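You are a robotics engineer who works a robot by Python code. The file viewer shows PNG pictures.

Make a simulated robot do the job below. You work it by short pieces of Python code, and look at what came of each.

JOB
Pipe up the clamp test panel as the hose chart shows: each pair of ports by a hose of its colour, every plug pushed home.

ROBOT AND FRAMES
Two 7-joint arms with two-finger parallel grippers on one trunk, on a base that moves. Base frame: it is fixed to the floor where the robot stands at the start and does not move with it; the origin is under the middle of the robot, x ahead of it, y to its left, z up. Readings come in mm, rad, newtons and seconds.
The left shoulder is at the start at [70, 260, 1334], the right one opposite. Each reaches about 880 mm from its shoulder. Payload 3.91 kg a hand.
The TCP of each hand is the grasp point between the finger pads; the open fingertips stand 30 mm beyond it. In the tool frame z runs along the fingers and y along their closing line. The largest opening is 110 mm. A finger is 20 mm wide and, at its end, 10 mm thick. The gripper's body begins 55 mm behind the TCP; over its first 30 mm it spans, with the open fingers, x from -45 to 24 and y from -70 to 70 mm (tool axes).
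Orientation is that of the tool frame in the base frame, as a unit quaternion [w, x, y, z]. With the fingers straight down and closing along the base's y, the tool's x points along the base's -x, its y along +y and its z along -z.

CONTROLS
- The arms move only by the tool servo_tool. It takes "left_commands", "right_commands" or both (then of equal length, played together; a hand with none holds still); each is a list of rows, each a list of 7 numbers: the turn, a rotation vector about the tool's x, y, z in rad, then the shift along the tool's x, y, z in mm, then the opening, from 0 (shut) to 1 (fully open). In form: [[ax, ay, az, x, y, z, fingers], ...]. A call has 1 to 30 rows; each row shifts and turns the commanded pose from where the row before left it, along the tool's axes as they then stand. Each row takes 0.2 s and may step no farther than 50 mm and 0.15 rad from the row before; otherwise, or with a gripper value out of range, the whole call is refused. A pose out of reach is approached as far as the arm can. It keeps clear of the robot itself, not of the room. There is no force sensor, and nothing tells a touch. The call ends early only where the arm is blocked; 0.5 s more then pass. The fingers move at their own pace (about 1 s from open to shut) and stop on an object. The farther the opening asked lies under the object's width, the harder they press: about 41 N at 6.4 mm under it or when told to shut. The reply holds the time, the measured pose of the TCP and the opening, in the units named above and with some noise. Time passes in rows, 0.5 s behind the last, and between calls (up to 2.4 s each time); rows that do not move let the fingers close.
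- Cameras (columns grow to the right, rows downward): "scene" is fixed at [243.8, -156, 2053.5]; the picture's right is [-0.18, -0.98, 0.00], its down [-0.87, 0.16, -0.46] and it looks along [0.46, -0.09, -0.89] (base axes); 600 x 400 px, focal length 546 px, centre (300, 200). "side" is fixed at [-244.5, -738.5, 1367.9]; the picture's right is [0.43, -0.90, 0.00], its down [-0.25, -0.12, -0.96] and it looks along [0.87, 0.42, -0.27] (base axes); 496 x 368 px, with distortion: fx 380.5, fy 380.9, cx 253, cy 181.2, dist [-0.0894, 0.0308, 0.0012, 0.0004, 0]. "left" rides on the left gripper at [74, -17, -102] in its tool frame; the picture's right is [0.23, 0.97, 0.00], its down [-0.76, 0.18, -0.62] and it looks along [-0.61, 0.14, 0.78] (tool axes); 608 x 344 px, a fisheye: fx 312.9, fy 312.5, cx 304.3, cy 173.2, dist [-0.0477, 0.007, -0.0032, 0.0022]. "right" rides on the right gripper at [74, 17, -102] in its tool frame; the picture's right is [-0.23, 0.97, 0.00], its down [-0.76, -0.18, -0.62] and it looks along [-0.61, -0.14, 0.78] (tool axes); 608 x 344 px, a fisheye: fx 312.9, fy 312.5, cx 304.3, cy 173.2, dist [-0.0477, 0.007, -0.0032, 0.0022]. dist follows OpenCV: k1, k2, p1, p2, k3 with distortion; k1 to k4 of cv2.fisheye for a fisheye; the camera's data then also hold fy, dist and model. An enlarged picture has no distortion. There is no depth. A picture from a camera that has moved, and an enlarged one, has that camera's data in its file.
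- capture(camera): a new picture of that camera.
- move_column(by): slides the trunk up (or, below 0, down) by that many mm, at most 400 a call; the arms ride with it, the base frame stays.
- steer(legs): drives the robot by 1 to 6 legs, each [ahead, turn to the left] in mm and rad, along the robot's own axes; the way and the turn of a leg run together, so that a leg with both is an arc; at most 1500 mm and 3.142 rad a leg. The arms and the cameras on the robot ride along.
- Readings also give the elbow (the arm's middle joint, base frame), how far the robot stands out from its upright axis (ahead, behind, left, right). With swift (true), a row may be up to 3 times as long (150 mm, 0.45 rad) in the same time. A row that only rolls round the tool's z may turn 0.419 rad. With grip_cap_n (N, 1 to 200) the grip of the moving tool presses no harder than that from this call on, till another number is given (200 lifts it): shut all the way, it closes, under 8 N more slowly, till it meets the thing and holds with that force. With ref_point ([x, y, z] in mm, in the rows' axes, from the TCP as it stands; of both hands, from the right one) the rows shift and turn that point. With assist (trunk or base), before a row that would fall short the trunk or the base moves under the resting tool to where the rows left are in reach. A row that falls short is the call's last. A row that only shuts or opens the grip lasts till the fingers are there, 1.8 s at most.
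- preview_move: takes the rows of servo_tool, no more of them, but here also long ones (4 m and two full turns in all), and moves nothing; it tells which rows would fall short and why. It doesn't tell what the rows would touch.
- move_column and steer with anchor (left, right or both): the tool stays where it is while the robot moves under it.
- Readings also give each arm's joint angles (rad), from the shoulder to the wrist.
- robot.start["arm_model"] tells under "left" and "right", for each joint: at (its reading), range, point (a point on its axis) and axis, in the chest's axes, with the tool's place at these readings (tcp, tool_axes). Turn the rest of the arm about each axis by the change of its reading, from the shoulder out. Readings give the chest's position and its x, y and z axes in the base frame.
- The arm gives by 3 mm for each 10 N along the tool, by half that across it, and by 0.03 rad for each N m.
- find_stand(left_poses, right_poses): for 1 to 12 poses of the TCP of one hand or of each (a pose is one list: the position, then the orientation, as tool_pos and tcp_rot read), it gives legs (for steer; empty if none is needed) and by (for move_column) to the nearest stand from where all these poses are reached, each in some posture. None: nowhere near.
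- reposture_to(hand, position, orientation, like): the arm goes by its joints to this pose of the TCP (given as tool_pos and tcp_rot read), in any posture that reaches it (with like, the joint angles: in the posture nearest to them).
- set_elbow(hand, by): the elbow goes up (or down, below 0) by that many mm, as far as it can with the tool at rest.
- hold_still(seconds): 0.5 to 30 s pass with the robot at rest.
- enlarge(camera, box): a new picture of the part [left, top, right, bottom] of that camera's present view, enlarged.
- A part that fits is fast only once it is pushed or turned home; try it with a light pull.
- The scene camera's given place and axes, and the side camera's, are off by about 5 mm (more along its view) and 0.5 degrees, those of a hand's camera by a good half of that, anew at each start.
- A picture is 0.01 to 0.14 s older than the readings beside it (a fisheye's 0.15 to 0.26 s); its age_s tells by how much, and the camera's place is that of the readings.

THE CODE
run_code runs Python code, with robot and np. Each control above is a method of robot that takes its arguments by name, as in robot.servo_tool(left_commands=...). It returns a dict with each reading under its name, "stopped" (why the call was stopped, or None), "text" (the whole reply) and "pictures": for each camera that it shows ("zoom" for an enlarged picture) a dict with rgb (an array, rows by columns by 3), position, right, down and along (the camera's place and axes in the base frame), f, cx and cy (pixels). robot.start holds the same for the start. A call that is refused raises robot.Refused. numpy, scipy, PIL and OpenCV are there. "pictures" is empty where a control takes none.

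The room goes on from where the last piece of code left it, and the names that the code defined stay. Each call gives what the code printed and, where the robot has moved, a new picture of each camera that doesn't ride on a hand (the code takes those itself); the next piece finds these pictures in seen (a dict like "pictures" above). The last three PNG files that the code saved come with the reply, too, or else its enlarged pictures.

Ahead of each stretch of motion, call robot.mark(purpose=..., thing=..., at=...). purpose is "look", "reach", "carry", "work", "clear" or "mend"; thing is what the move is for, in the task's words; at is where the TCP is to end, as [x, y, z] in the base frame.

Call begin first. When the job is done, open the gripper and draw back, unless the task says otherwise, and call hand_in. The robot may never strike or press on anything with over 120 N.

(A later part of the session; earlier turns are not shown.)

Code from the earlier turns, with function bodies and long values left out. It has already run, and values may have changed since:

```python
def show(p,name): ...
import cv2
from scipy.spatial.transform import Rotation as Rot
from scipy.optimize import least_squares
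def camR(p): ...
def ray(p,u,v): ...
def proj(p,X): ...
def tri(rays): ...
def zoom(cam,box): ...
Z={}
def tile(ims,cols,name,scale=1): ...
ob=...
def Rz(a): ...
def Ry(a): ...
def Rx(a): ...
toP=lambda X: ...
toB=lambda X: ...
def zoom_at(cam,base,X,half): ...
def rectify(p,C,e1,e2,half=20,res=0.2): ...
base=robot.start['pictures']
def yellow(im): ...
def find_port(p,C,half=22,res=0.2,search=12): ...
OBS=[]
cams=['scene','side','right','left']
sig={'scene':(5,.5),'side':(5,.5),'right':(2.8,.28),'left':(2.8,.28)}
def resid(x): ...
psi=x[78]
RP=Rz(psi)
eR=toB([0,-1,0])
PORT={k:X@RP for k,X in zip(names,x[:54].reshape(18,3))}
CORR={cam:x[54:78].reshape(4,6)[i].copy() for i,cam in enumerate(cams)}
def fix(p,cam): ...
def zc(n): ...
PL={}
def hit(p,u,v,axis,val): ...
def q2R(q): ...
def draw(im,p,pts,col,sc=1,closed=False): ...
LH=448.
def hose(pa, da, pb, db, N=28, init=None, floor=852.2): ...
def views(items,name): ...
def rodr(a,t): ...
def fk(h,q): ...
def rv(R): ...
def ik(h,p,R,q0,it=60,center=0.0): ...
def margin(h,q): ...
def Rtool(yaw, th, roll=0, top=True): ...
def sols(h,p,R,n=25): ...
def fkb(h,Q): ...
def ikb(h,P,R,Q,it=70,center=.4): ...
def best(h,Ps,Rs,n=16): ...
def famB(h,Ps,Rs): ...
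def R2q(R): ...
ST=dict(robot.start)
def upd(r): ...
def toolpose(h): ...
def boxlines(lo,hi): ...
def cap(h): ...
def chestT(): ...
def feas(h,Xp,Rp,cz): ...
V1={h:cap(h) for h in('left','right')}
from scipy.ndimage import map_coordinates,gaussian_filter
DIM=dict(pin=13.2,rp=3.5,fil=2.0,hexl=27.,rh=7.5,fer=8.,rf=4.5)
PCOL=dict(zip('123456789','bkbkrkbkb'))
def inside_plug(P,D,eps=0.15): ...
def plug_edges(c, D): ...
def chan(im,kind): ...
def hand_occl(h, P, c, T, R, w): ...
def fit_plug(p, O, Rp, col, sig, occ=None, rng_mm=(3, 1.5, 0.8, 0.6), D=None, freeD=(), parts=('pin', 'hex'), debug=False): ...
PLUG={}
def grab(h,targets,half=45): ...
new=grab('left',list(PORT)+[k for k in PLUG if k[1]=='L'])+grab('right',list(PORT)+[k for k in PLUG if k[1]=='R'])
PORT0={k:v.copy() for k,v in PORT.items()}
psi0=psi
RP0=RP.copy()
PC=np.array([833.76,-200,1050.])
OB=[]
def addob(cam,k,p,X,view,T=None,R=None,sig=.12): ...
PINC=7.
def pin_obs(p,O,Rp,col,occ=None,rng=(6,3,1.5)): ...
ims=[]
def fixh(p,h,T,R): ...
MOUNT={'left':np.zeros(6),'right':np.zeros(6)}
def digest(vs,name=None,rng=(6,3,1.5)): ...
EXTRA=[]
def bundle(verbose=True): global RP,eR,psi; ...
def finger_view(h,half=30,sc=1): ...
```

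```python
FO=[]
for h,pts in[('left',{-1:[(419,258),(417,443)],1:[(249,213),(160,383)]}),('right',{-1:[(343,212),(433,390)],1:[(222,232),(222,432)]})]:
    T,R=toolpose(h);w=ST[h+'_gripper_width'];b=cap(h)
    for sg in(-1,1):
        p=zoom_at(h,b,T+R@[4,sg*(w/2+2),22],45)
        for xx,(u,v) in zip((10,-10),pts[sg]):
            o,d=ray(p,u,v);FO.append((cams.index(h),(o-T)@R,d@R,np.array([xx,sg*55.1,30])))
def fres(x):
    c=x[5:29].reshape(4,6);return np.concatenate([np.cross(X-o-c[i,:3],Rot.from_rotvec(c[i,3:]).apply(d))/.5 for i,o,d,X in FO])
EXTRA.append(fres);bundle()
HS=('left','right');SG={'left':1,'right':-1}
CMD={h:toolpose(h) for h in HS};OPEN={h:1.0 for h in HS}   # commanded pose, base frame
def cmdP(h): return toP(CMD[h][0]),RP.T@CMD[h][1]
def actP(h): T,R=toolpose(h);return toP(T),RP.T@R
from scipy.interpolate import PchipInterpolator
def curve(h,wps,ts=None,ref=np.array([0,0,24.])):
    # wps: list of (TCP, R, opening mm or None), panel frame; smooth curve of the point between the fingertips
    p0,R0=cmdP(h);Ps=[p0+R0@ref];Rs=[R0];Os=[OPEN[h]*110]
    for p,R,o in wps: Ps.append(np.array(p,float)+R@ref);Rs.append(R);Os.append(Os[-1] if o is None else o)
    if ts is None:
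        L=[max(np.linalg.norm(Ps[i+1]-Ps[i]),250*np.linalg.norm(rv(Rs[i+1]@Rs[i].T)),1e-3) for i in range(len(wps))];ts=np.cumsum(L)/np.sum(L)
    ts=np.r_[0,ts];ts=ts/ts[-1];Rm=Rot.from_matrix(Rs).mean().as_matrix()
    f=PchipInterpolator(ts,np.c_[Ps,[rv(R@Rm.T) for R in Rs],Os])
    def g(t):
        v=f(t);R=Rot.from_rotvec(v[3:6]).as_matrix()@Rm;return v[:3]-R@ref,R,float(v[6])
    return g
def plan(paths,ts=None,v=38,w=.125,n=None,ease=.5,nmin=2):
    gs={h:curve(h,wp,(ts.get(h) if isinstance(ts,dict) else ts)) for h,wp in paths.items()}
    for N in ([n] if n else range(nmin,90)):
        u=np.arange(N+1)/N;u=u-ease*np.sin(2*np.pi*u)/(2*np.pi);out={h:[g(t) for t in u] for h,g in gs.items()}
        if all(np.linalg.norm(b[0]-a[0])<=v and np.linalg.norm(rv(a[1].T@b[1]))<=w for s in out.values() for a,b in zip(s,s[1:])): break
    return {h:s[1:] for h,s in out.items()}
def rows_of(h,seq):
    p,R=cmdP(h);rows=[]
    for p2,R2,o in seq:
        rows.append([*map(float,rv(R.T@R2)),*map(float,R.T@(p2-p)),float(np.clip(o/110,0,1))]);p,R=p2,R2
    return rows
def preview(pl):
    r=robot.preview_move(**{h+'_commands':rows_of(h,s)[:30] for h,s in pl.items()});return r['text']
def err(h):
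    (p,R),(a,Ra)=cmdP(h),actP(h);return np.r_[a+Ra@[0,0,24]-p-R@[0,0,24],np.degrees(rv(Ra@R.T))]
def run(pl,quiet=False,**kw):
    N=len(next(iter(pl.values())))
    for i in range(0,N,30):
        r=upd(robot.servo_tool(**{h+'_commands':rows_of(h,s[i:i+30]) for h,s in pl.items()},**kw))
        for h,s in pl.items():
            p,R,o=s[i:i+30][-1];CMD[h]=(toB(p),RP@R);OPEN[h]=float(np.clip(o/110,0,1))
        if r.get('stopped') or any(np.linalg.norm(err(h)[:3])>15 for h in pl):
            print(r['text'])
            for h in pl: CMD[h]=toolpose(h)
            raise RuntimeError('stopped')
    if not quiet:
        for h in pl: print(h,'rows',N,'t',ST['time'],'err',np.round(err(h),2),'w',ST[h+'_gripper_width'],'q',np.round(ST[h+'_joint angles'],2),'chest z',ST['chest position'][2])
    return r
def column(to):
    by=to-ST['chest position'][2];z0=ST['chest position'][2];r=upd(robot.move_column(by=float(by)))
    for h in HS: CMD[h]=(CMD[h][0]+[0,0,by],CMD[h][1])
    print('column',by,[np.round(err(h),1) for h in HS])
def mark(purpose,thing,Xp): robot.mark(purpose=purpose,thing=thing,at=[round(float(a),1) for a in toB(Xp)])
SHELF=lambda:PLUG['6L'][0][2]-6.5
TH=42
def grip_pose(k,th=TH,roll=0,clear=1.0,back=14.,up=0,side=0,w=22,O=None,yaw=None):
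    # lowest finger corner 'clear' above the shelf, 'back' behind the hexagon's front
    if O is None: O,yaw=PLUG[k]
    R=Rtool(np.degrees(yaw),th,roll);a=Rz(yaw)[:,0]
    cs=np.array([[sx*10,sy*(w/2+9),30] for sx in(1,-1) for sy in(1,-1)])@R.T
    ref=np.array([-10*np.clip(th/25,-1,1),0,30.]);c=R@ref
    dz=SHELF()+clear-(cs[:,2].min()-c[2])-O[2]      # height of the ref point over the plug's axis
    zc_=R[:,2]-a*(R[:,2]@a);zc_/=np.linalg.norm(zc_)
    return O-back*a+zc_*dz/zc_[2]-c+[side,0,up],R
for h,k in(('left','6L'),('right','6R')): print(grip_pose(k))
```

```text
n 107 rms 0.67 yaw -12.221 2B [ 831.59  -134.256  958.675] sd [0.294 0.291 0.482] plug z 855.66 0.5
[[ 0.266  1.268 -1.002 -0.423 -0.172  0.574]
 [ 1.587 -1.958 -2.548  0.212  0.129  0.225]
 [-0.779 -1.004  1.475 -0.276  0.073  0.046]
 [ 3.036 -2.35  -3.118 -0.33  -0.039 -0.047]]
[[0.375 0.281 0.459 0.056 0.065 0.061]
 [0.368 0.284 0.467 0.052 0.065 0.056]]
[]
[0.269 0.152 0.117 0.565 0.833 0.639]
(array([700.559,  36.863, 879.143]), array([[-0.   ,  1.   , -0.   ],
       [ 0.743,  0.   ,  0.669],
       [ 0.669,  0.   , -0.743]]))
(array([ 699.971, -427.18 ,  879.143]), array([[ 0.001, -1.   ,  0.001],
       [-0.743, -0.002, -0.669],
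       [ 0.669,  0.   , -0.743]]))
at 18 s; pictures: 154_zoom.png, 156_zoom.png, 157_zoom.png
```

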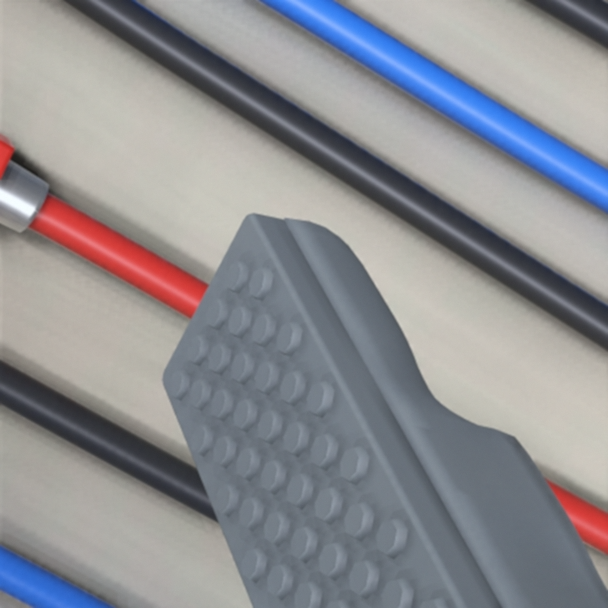

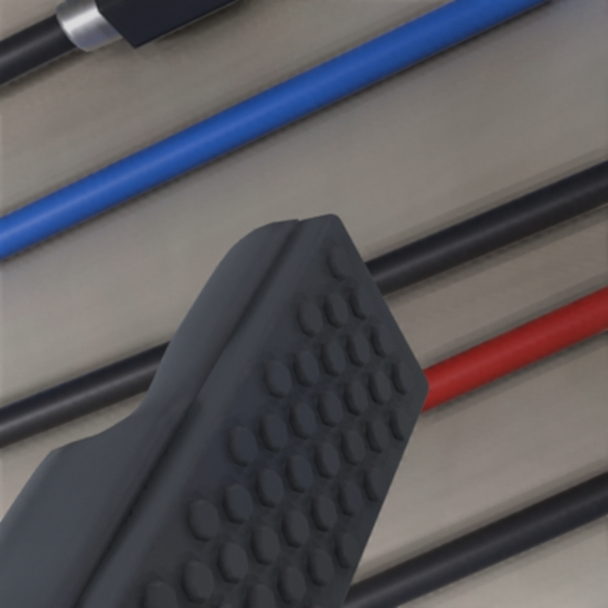

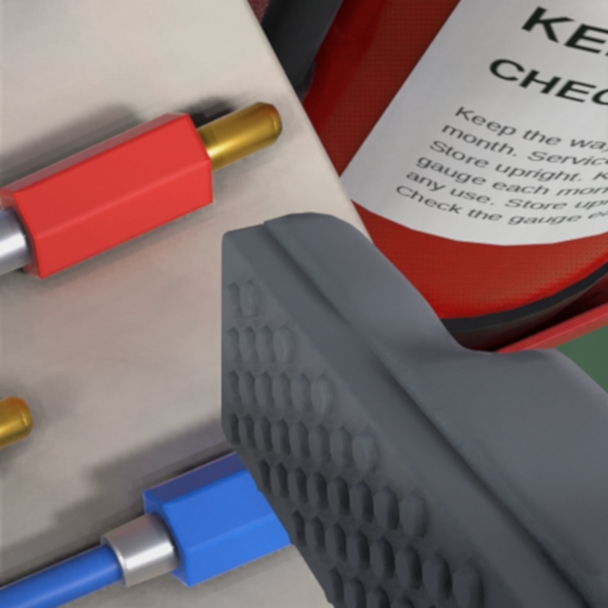

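```python
BACK=17.
gp={h:grip_pose(k,back=BACK) for h,k in(('left','6L'),('right','6R'))}
mark('reach','black hose',gp['left'][0])
column(1390)
digest(grab('left',list(PORT)+[k for k in PLUG if k[1]=='L'])+grab('right',list(PORT)+[k for k in PLUG if k[1]=='R']),'a.png',rng=(2,1.2));bundle()
gp={h:grip_pose(k,back=BACK) for h,k in(('left','6L'),('right','6R'))}
pl=plan({h:[(gp[h][0]+[0,0,22],gp[h][1],22)] for h in HS})
print(len(pl['left']),preview(pl))
pl2=plan({h:[(gp[h][0]+[0,0,22],gp[h][1],22),(gp[h][0],gp[h][1],22)] for h in HS})
print(preview(pl2))
```

```text
column 55.700000000000045 [array([ 2.1, -1.3, -1.1,  0. ,  0. ,  0. ]), array([-0.1,  0.6, -1. ,  0. ,  0. ,  0. ])]
n 133 rms 0.73 yaw -12.222 2B [ 831.517 -134.287  958.583] sd [0.26  0.245 0.468] plug z 855.59 0.48
[[ 0.209  1.346 -1.136 -0.428 -0.172  0.57 ]
 [ 1.51  -1.978 -2.719  0.211  0.124  0.225]
 [-0.94  -1.123  1.704 -0.293  0.08   0.022]
 [ 3.345 -2.493 -3.404 -0.336 -0.052 -0.067]]
[[0.358 0.246 0.449 0.048 0.058 0.051]
 [0.346 0.246 0.455 0.044 0.057 0.047]]
[]
[0.347 0.192 0.515 0.717 0.6   0.879]
16 every row is in reach
right hand would fall short: row 10 (row 10: joint 6 at its end (1 is at the shoulder); short by 4.0 mm and 0.052 rad; another posture of the arm reaches the last pose; with assist the robot looks for a place from which the rows are in reach)
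at 19 s; pictures: scene, side, a.png
```

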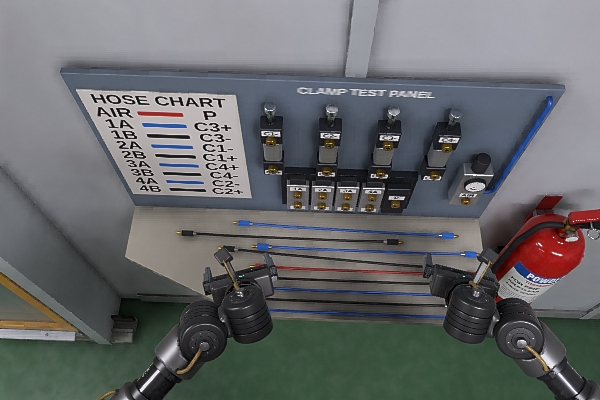

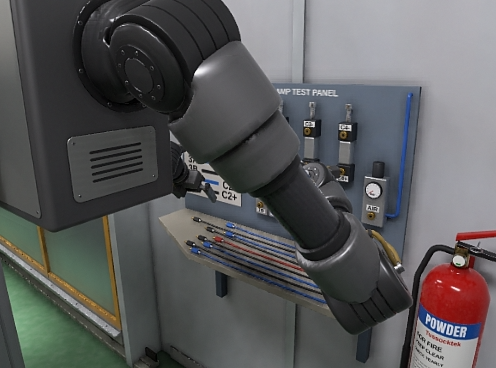

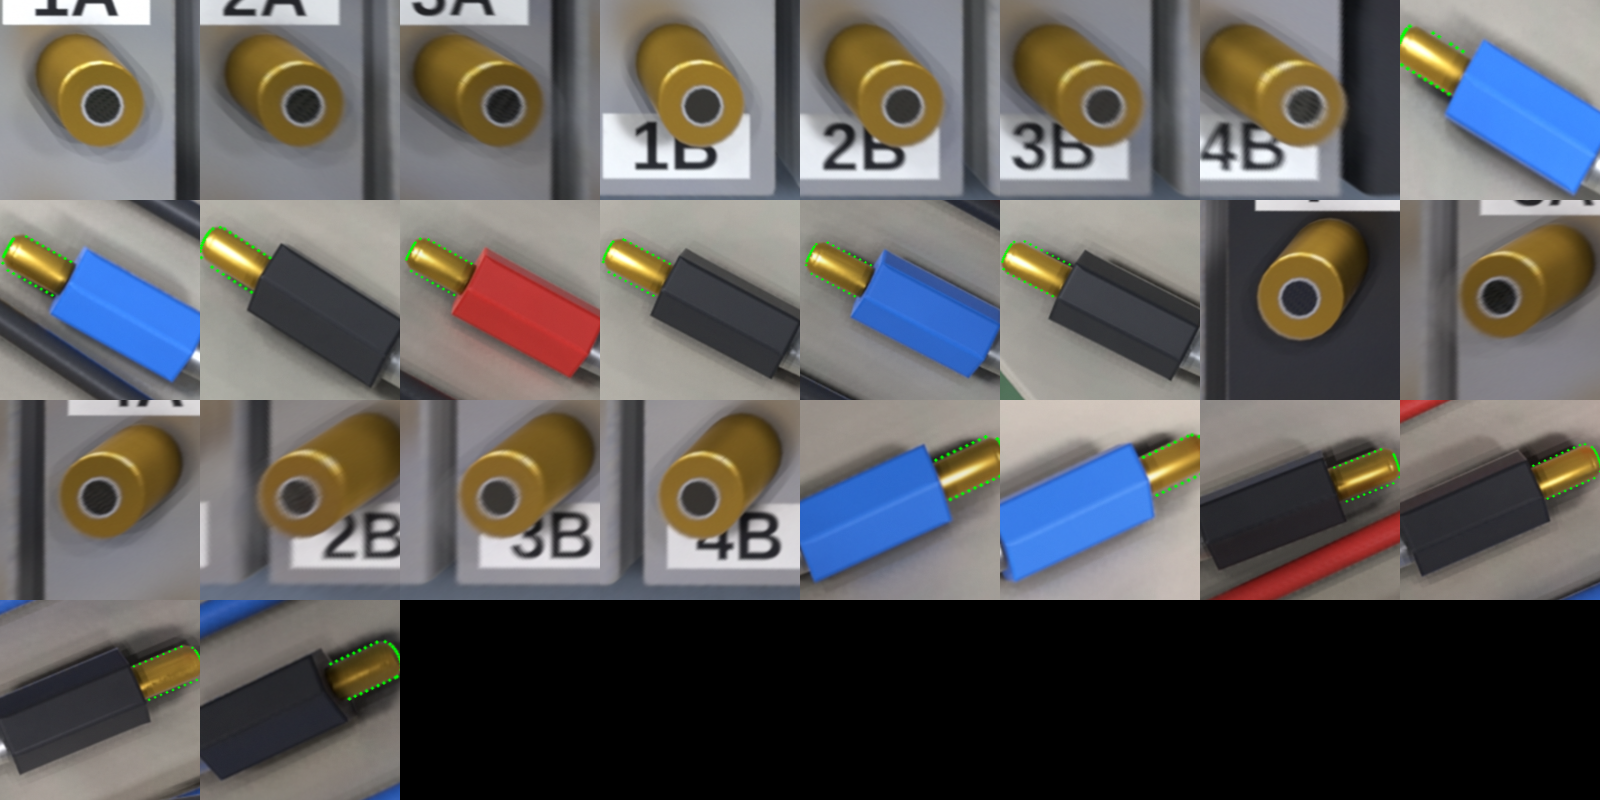

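```python
def margins(pl,cz=None):
    o={}
    for h,s in pl.items():
        L=[feas(h,p,R,cz or ST['chest position'][2]) for p,R,_ in s];sc,Q,pts=famB(h,[l[0] for l in L],[l[1] for l in L]);o[h]=np.round(sc,2)
    return o
def slerp(R0,R1,t): return Rot.from_rotvec(t*rv(R1@R0.T)).as_matrix()@R0
CMD={h:toolpose(h) for h in HS}
def via(h,p1,R1,tp,tr,o=None,d=[0,0,0]):
    p0,R0=cmdP(h);R=slerp(R0,R1,tr);ref=np.array([0,0,24.]);return ((p0+R0@ref)*(1-tp)+(p1+R1@ref)*tp+d-R@ref,R,o)
pl=plan({h:[via(h,gp[h][0]+[0,0,22],gp[h][1],.7,.4,50),(gp[h][0]+[0,0,22],gp[h][1],22)] for h in HS},ts=[.5,1])
print(margins(pl));t=preview(pl);print(t)
if t.startswith('every'):
    mark('reach','black hose',gp['left'][0]);run(pl)
    tile([cap(h)['rgb'] for h in HS],1,'a.png',1.5)
```

```text
{'left': array([0.46, 0.46, 0.46, 0.45, 0.44, 0.42, 0.4 , 0.37, 0.34, 0.31, 0.28, 0.26, 0.25, 0.25, 0.26, 0.28, 0.3 ]), 'right': array([0.46, 0.45, 0.45, 0.44, 0.42, 0.4 , 0.37, 0.34, 0.3 , 0.26, 0.23, 0.21, 0.19, 0.18, 0.17, 0.17, 0.18])}
every row is in reach
left rows 17 t 23.2 err [ 0.12  1.58  1.01  0.31 -0.19 -0.13] w 22.2 q [ 0.77  0.04 -0.91  0.82 -0.07 -1.77 -0.95] chest z 1390.8
right rows 17 t 23.2 err [-1.63  0.14  0.16 -0.12  0.14  0.05] w 21.9 q [ 0.72  0.08 -0.84  0.91 -0.12 -1.85 -0.87] chest z 1390.8
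at 23 s; pictures: scene, side, a.png
```

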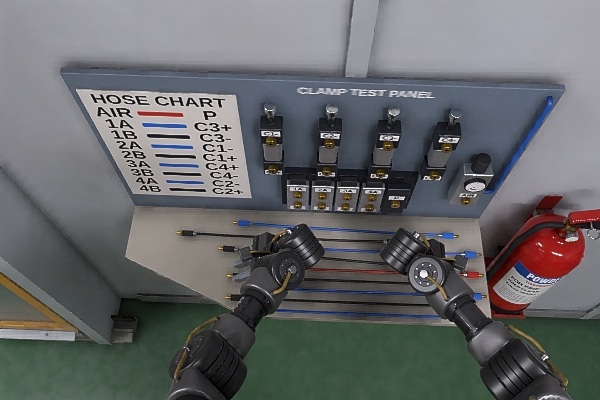

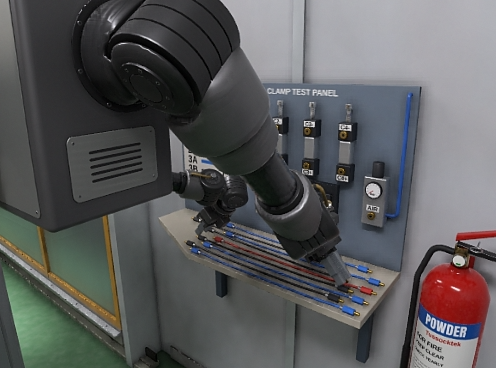

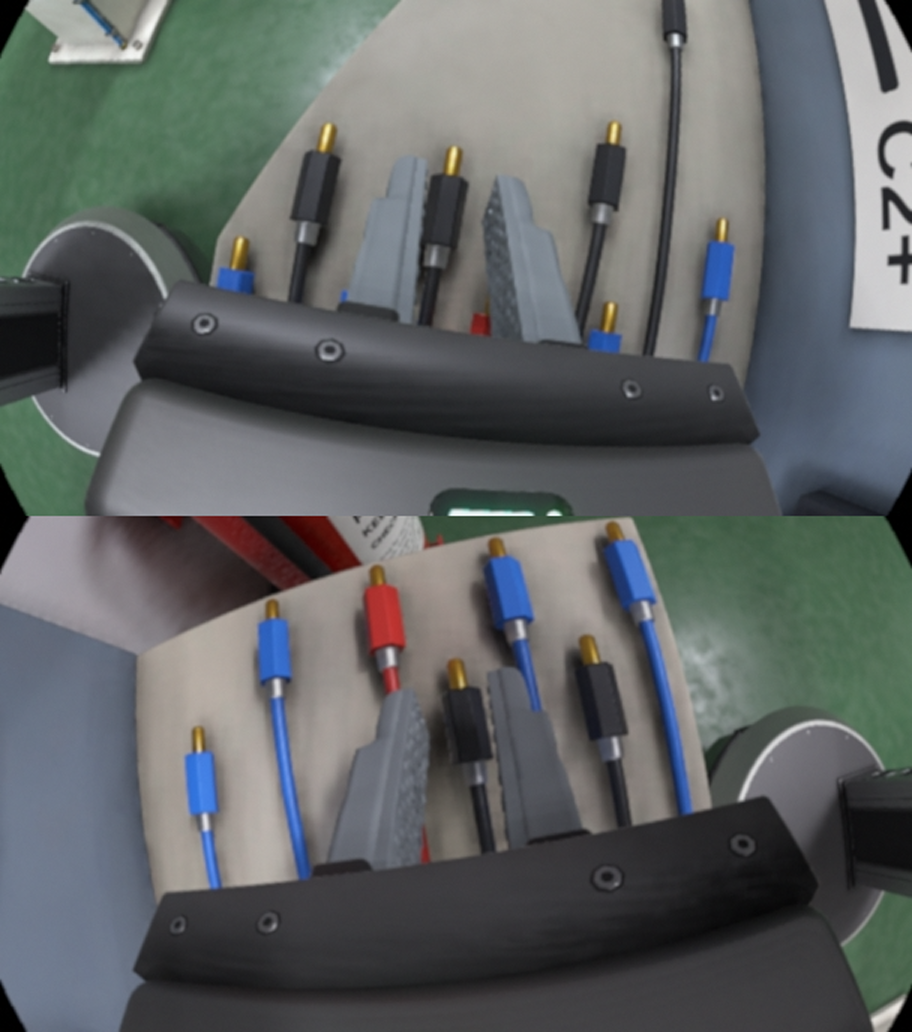

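```python
digest(grab('left',list(PORT)+[k for k in PLUG if k[1]=='L'])+grab('right',list(PORT)+[k for k in PLUG if k[1]=='R']),'a.png',rng=(2,1.2));bundle()
def closeup(h,X=None,half=62):
    T,R=toolpose(h);b=cap(h);return fixh(zoom_at(h,b,T+R@[0,0,27] if X is None else X,half),h,T,R)
def occ_of(h):
    T,R=toolpose(h);w=ST[h+'_gripper_width'];return lambda X,c:hand_occl(h,X,c,T,R,w)
ims=[]
for h,k in(('left','6L'),('right','6R')):
    O,yaw=PLUG[k];p=closeup(h,toB(O-8*Rz(yaw)[:,0]));o=fit_plug(p,toB(O),RP@Rz(yaw),'k',[2,2,3,.03,.02,.05],occ=occ_of(h),rng_mm=(1.5,.8,.6))
    print(k,O,toP(o['O'])-O,np.degrees(o['x'][3:]),o['n'],o['rms'],o['sd'],[ (kk,np.round(np.median(o['res'][o['K']==kk]),2)) for kk in('pin','hex')]);ims.append(o['big'])
tile(ims,2,'b.png',1.3)
```

```text
n 144 rms 0.77 yaw -12.157 2B [ 830.905 -134.872  958.703] sd [0.198 0.195 0.427] plug z 855.7 0.44
[[-0.316  1.129 -1.007 -0.425 -0.171  0.635]
 [ 1.617 -2.656 -2.581  0.211  0.126  0.288]
 [-0.65  -1.16   1.572 -0.243  0.065 -0.033]
 [ 3.305 -2.572 -3.933 -0.331 -0.055 -0.102]]
[[0.347 0.217 0.375 0.046 0.056 0.044]
 [0.334 0.222 0.388 0.043 0.056 0.043]]
[]
[0.306 0.354 0.446 1.091 1.03  1.132]
6L [699.714  62.852 855.702] [-0.161  1.335 -3.127] [-0.249  0.468  2.439] 56 0.20409882430727094 [0.309 0.152 1.043 0.029 0.014 0.005] [('pin', np.float64(0.19)), ('hex', np.float64(0.02))]
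6R [ 699.525 -454.459  855.702] [-0.37  -0.243 -2.094] [ 0.964  0.796 -0.131] 75 0.08444259441017202 [0.185 0.082 0.629 0.028 0.013 0.004] [('pin', np.float64(0.13)), ('hex', np.float64(-0.06))]
at 23 s; pictures: a.png, b.png
```

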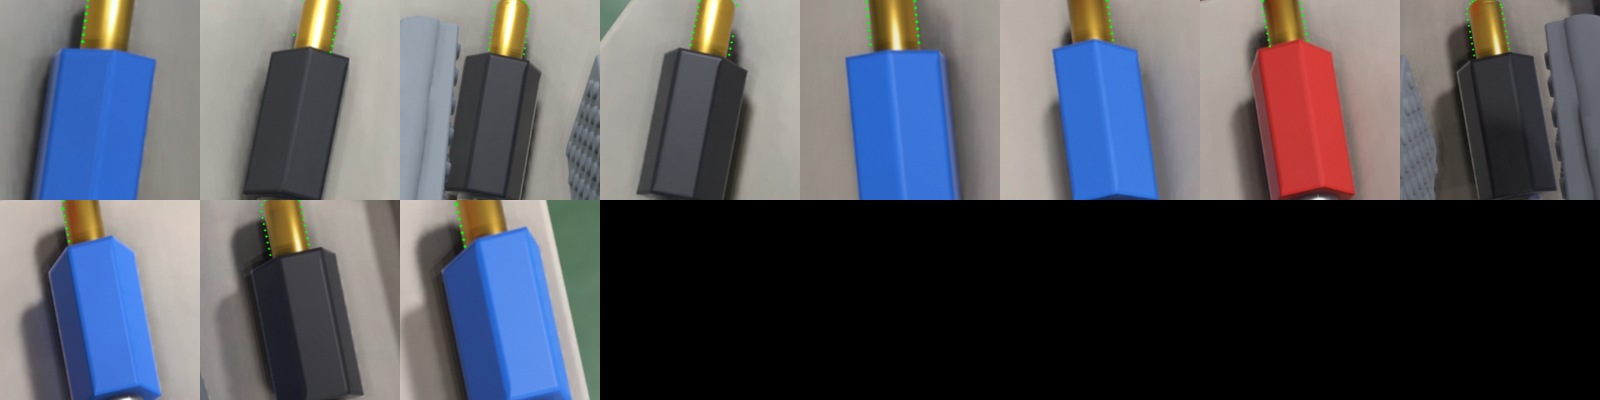

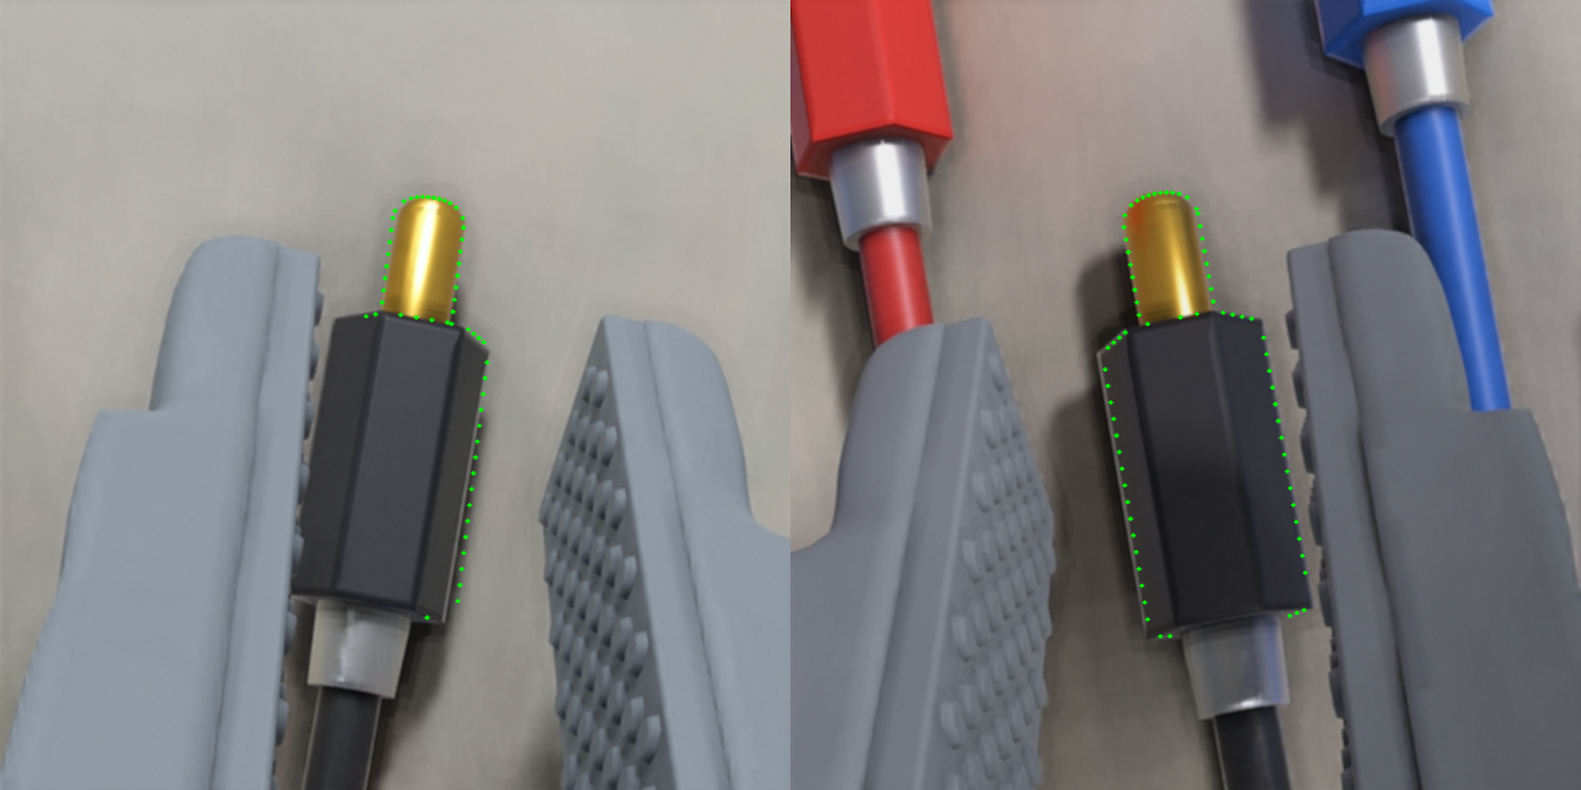

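```python
DIM.update(rp=3.35,pin=12.9)
def rebase(hs=HS):
    for h in hs: CMD[h]=toolpose(h)
rebase()
gp={h:grip_pose(k,back=BACK,clear=.8) for h,k in(('left','6L'),('right','6R'))}
pl=plan({h:[(gp[h][0],gp[h][1],22)] for h in HS},n=3);run(pl)
pre={h:closeup(h) for h in HS};prepose={h:actP(h) for h in HS}
def fingers(d,**kw): return run({h:[(*cmdP(h),o)] for h,o in d.items()},**kw)
if all(np.abs(err(h)[:3]).max()<1.3 for h in HS):
    fingers({'left':0,'right':0})
post={h:closeup(h) for h in HS}
tile([pre['left']['rgb'],pre['right']['rgb'],post['left']['rgb'],post['right']['rgb']],2,'a.png')
```

```text
left rows 3 t 24.3 err [ 0.31  0.07  0.84 -0.25 -0.12 -0.05] w 22.2 q [ 0.77  0.   -0.92  0.7  -0.06 -1.68 -0.94] chest z 1390.7
right rows 3 t 24.3 err [ 1.39 -1.28  0.94 -0.1  -0.01  0.04] w 21.9 q [ 0.74  0.05 -0.87  0.79 -0.11 -1.76 -0.86] chest z 1390.7
at 24 s; pictures: scene, side, a.png
```

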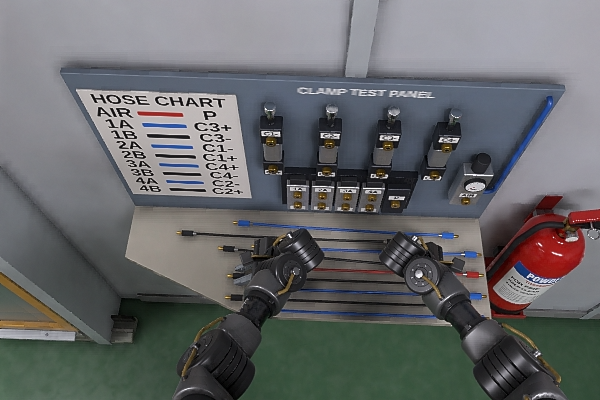

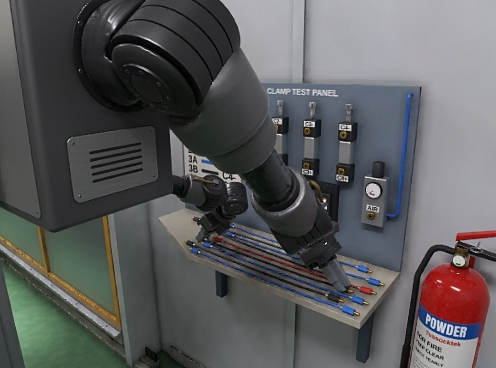

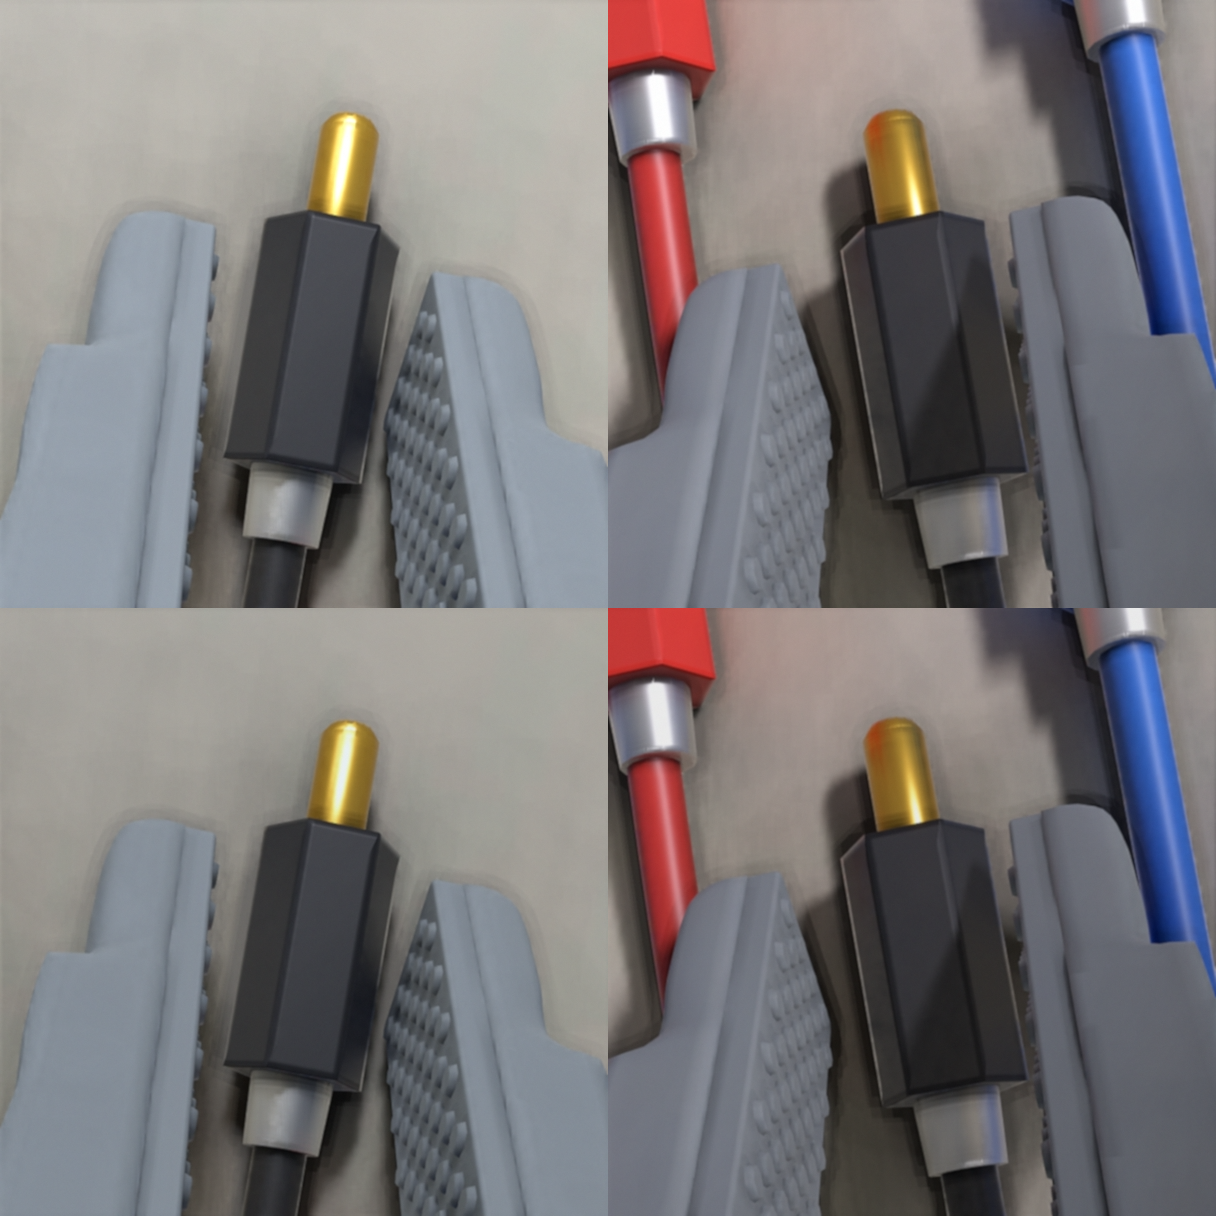

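```python
e={h:err(h)[:3] for h in HS}
run({h:[(cmdP(h)[0]-e[h]*.8,cmdP(h)[1],22),(cmdP(h)[0]-e[h]*.8,cmdP(h)[1],0)] for h in HS})
for h in HS: print(h,actP(h)[0]-gp[h][0])
post={h:closeup(h) for h in HS}
tile([post['left']['rgb'],post['right']['rgb']],2,'a.png')
```

```text
left rows 2 t 25.1 err [-1.42 -0.95  0.34 -0.18 -0.06  0.49] w 13.9 q [ 0.78 -0.   -0.92  0.69 -0.06 -1.68 -0.94] chest z 1390.1
right rows 2 t 25.1 err [ 1.23 -1.18  0.84  0.08 -0.02 -0.03] w 14.0 q [ 0.73  0.05 -0.87  0.79 -0.11 -1.76 -0.86] chest z 1390.1
left [-1.549 -0.956 -0.287]
right [ 0.123 -0.185  0.113]
at 25 s; pictures: scene, side, a.png
```

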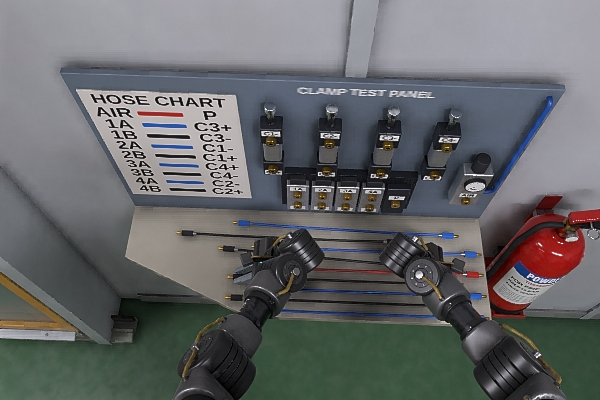

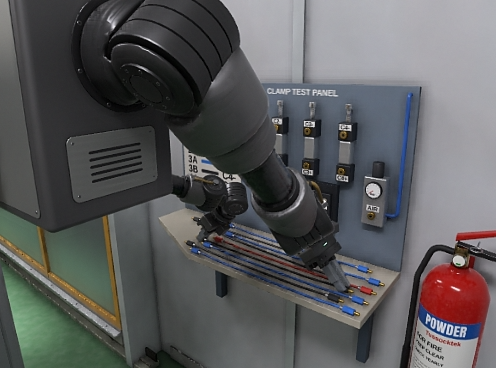

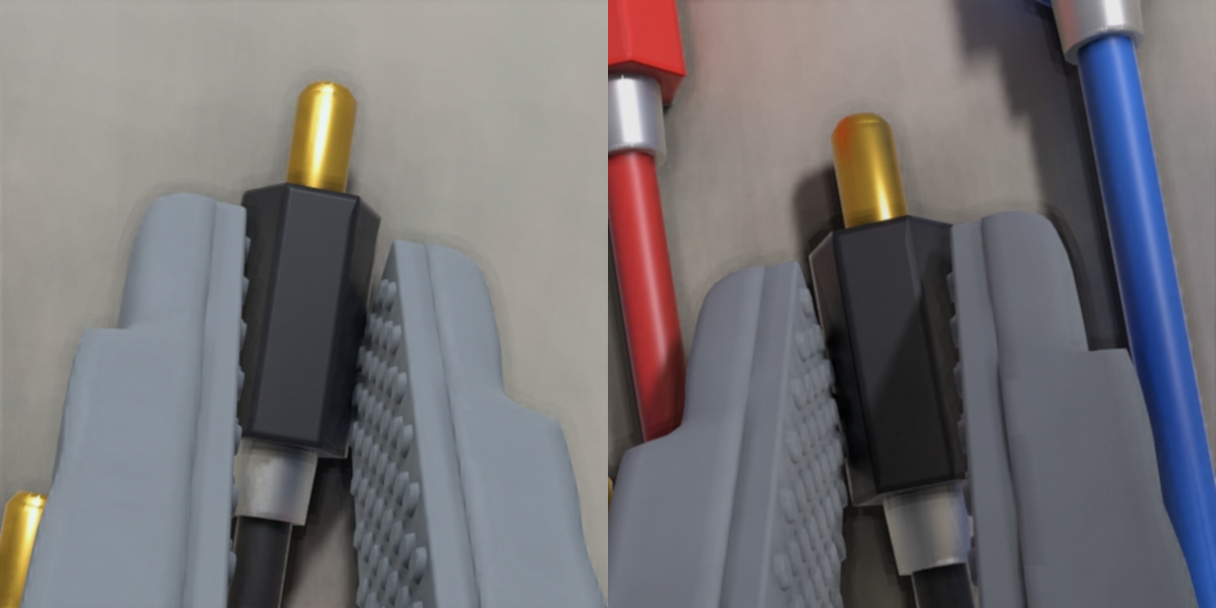

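```python
G={}  # plug in the tool frame: point (hexagon's front), axes
def measure_grip(h,col,O=None,yaw=None,sg=None,quiet=False):
    T,R=toolpose(h)
    if O is not None:   # lying on the shelf, between the pads
        a=R[:,1].copy();a=np.cross(a,[0,0,1.]);a/=np.linalg.norm(a);a*=np.sign(a@(RP@Rz(yaw)[:,0]));Rp=np.c_[a,np.cross([0,0,1.],a),[0,0,1.]]
        Ob=toB(O);Ob=Ob-Rp[:,1]*((Ob-T)@R[:,1])/(Rp[:,1]@R[:,1]);sg=sg or [3,.5,.02,.05,.002,.02]
    else:
        Ob=T+R@G[h][0];Rp=R@G[h][1];sg=sg or [2,.5,.02,.1,.002,.02]
    p=closeup(h);o=fit_plug(p,Ob,Rp,col,sg,occ=occ_of(h),rng_mm=(2.5,1.2,.6,.5))
    g=((o['O']-T)@R,R.T@o['R'])
    if not quiet: print(h,'plug in tool',g[0],'axis',g[1][:,0],'fit',np.round(o['x'][:3],2),np.round(np.degrees(o['x'][3:]),1),o['n'],round(o['rms'],2))
    return g,o
ims=[]
for h,k in(('left','6L'),('right','6R')):
    G[h],o=measure_grip(h,'k',*PLUG[k]);ims.append(o['big'])
tile(ims,2,'a.png')
def hold(h,O,yaw=0,roll=0,pitch=0):
    # TCP pose that puts the held plug's hexagon front at O, pointing along yaw
    g,Rg=G[h];th=np.degrees(np.arctan2(Rg[2,0],Rg[0,0]));R=Rtool(0,th,roll);a=R@Rg[:,0];c=np.cross(a,[1,0,0.])
    R=Rz(np.radians(yaw))@Ry(np.radians(pitch))@Rot.from_rotvec(c).as_matrix()@R;return np.array(O,float)-R@g,R
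def plugP(h,pose=None):
    p,R=(pose or actP(h))[:2];return p+R@G[h][0],R@G[h][1][:,0]
def hose_check(pl,step=2,fixed=None):
    out=[];X=None;N=len(next(iter(pl.values())))
    for i in list(range(step-1,N-1,step))+[N-1]:
        e=[]
        for h in HS:
            O,a=fixed[h] if fixed and h in fixed else plugP(h,pl[h][i] if h in pl else None);e+=[O-35*a,-a]
        if X is None:
            t=np.linspace(0,1,29)[:,None];init=e[0]*(1-t)+e[2]*t+np.sin(np.pi*t)*np.array([-.3,0,-1])*np.sqrt(max(LH**2-np.sum((e[0]-e[2])**2),0))/2.2
        else: t=np.linspace(0,1,29)[:,None];init=X+(e[0]-X[0])*(1-t)+(e[2]-X[-1])*t
        X=hose(*e,init=init);out.append(X);print(i,'chord',round(np.linalg.norm(e[0]-e[2])),'low',np.round(X[X[:,2].argmin()]),end=' | ')
    print();return out
PRE=19.
pa={'left':[(*hold('left',[700,60,890],84),0),(*hold('left',[712,45,985],45),0),(*hold('left',[730,45,1075],8),0),(*hold('left',[738,55,1090],0),0),(*hold('left',[740,55,1090],0),0)],
 'right':[(*hold('right',[700,-450,890],-84),0),(*hold('right',[712,-395,985],-45),0),(*hold('right',[740,-240,1030],-8),0),(*hold('right',PORT['2B']+[-50,-8,10],0),0),(*hold('right',PORT['2B']-[PRE,0,0]),0)]}
pl=plan(pa,ts=[.16,.42,.68,.87,1]);print(len(pl['left']),margins(pl));print(preview(pl));H_=hose_check(pl)
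views([(X,(0,0,0),1) for X in H_],'b.png')
```

```text
left plug in tool [ 8.283 -1.653 38.272] axis [ 0.745 -0.019  0.667] fit [ 1.11  1.65 -0.  ] [-0.1 -0.   1.1] 44 0.1
right plug in tool [ 5.253 -2.036 36.163] axis [ 0.744 -0.006  0.668] fit [-1.39  2.04  0.  ] [ 0.1 -0.   0.4] 36 0.09
36 {'left': array([0.38, 0.37, 0.36, 0.35, 0.33, 0.3 , 0.27, 0.24, 0.21, 0.19, 0.17, 0.16, 0.16, 0.17, 0.2 , 0.22, 0.25, 0.29, 0.32, 0.35, 0.37, 0.37, 0.37, 0.32, 0.27,
       0.23, 0.21, 0.2 , 0.2 , 0.2 , 0.2 , 0.2 , 0.2 , 0.2 , 0.2 , 0.2 ]), 'right': array([0.29, 0.27, 0.25, 0.23, 0.2 , 0.18, 0.16, 0.14, 0.12, 0.1 , 0.09, 0.07, 0.07, 0.07, 0.09, 0.11, 0.14, 0.18, 0.22, 0.27, 0.31, 0.35, 0.39, 0.46, 0.44,
       0.41, 0.39, 0.37, 0.35, 0.34, 0.33, 0.32, 0.31, 0.3 , 0.29, 0.29])}
every row is in reach
1 chord 446 low [694. -98. 852.] | 3 chord 445 low [ 692. -114.  852.] | 5 chord 443 low [ 692. -131.  852.] | 7 chord 441 low [ 691. -211.  852.] | 9 chord 437 low [ 689. -195.  852.] | 11 chord 426 low [ 678. -192.  863.] | 13 chord 409 low [ 662. -186.  880.] | 15 chord 391 low [ 646. -175.  900.] | 17 chord 364 low [ 632. -154.  916.] | 19 chord 325 low [ 623. -138.  928.] | 21 chord 287 low [ 621. -106.  932.] | 23 chord 257 low [624. -90. 922.] | 25 chord 239 low [632. -71. 906.] | 27 chord 236 low [637. -51. 896.] | 29 chord 237 low [649. -63. 893.] | 31 chord 238 low [655. -61. 891.] | 33 chord 240 low [660. -60. 891.] | 35 chord 242 low [665. -61. 891.] |
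at 25 s; pictures: scene, side, a.png, b.png
```

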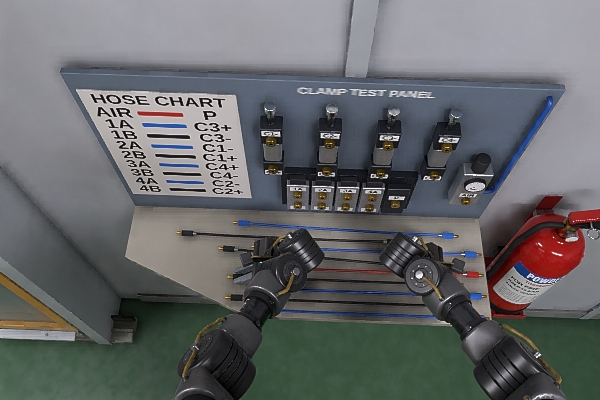

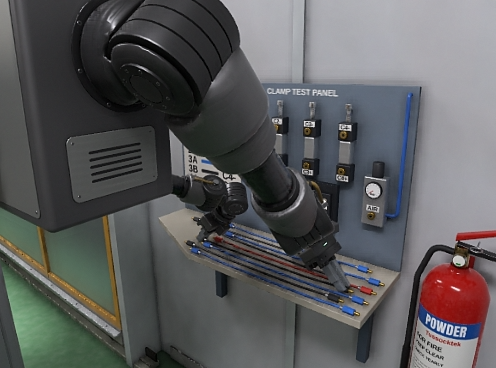

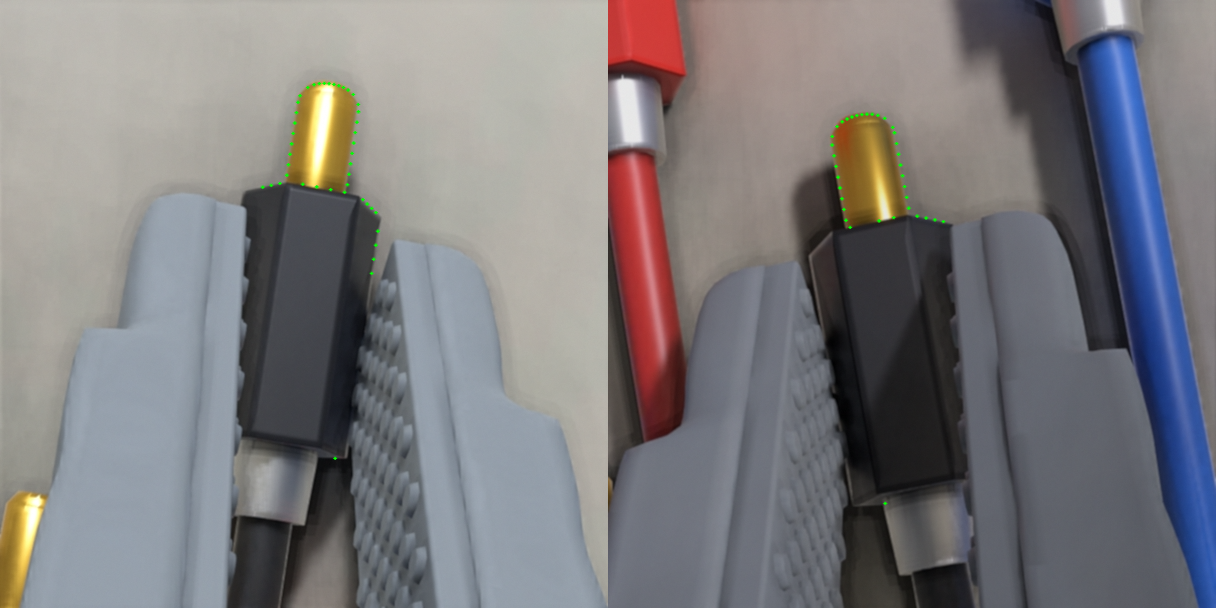

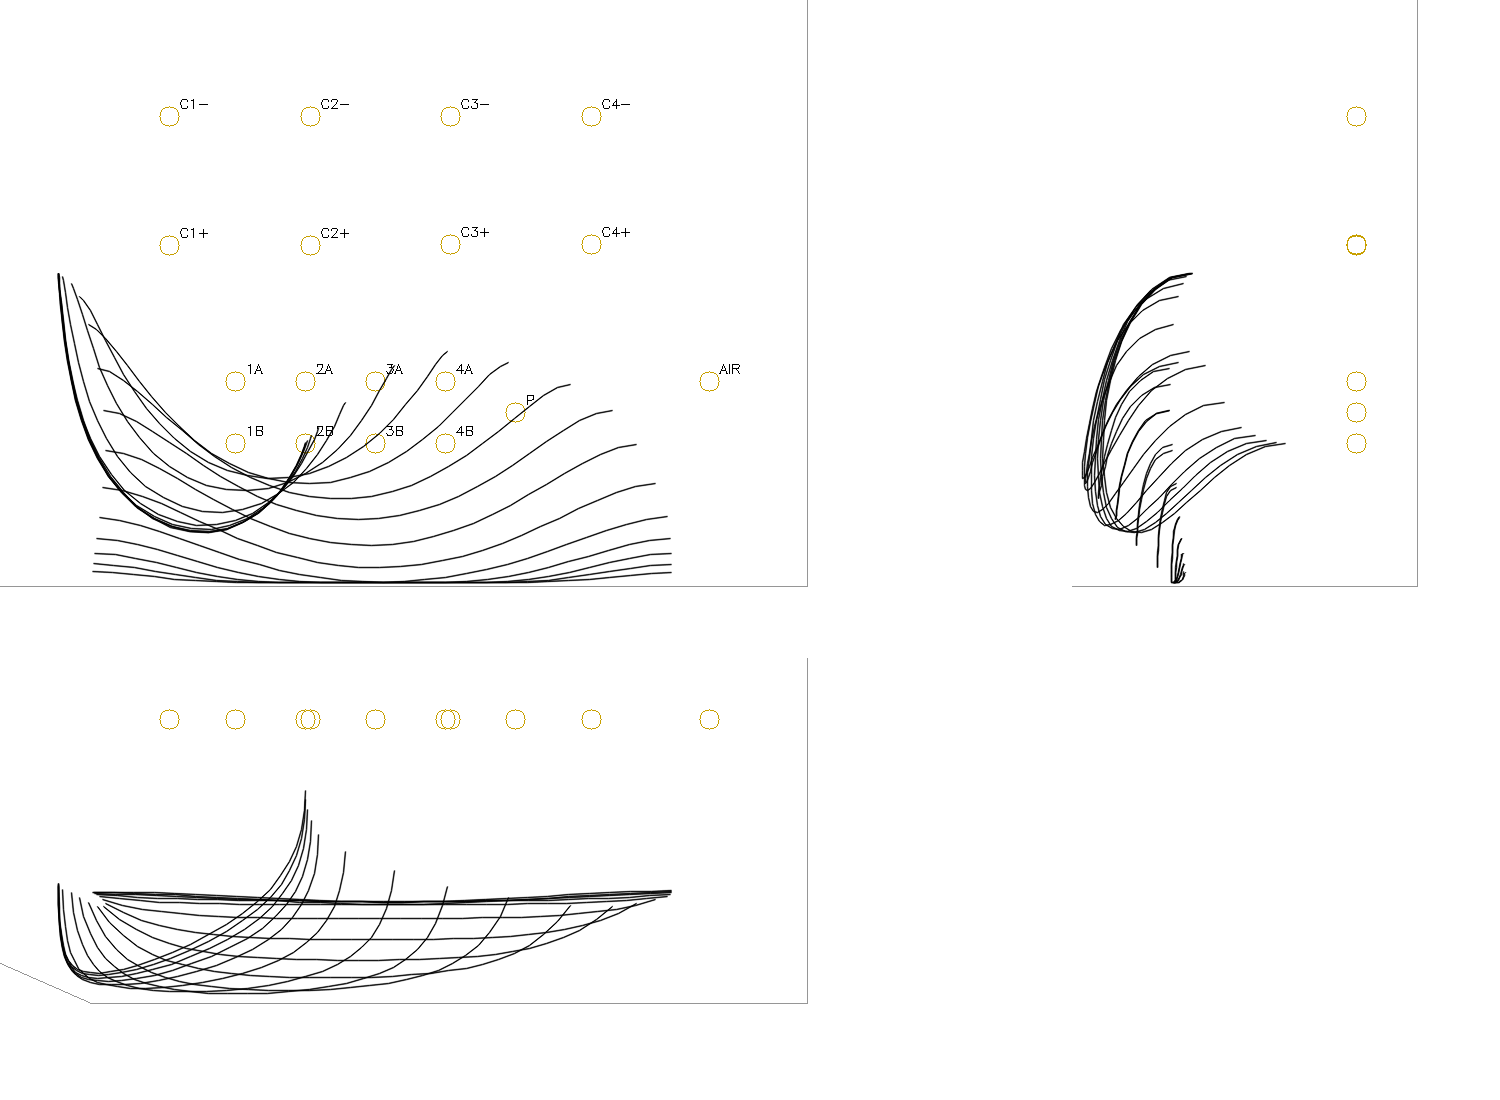

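```python
for h in HS:
    b=cap(h);T,R=toolpose(h);print(h,(b['position']-T)@R,camR(b)@R,b['age_s'])
    b=V1[h]
for h in HS:
    b=robot.start['pictures'][h];T=np.array(robot.start[h+'_tool_pos']);R=q2R(robot.start[h+'_tcp_rot']);print(h,(b['position']-T)@R,camR(b)@R)
c=robot.capture(camera='left');print(c['text'],c['taken'])
for d in(pre,post):
    for h in HS: print(h,d[h]['position'],d[h]['cx'],d[h]['cy'],d[h]['f'])
tile([closeup(h)['rgb'] for h in HS],2,'a.png')
```

```text
left [  74.817  -17.734 -102.158] [[ 0.227  0.974  0.   ]
 [-0.762  0.178 -0.623]
 [-0.607  0.141  0.782]] 0.203
right [  72.758   15.299 -103.21 ] [[-0.23   0.973 -0.001]
 [-0.761 -0.18  -0.623]
 [-0.607 -0.142  0.782]] 0.168
left [  73.3  -18.  -102.6] [[ 0.228  0.974  0.001]
 [-0.762  0.178 -0.623]
 [-0.607  0.141  0.782]]
right [  72.337   18.555 -101.7  ] [[-0.227  0.974  0.   ]
 [-0.762 -0.177 -0.623]
 [-0.606 -0.141  0.783]]
taken 
left [ 668.743 -124.904 1010.129] 305.1 537.1 1438.6
right [ 582.716 -547.3   1002.898] 305.1 537.1 1438.6
left [ 666.743 -123.635 1009.832] 300.3 513.5 1446.2
right [ 583.516 -545.896 1002.896] 284.9 542.3 1437.0
at 25 s; pictures: a.png
```

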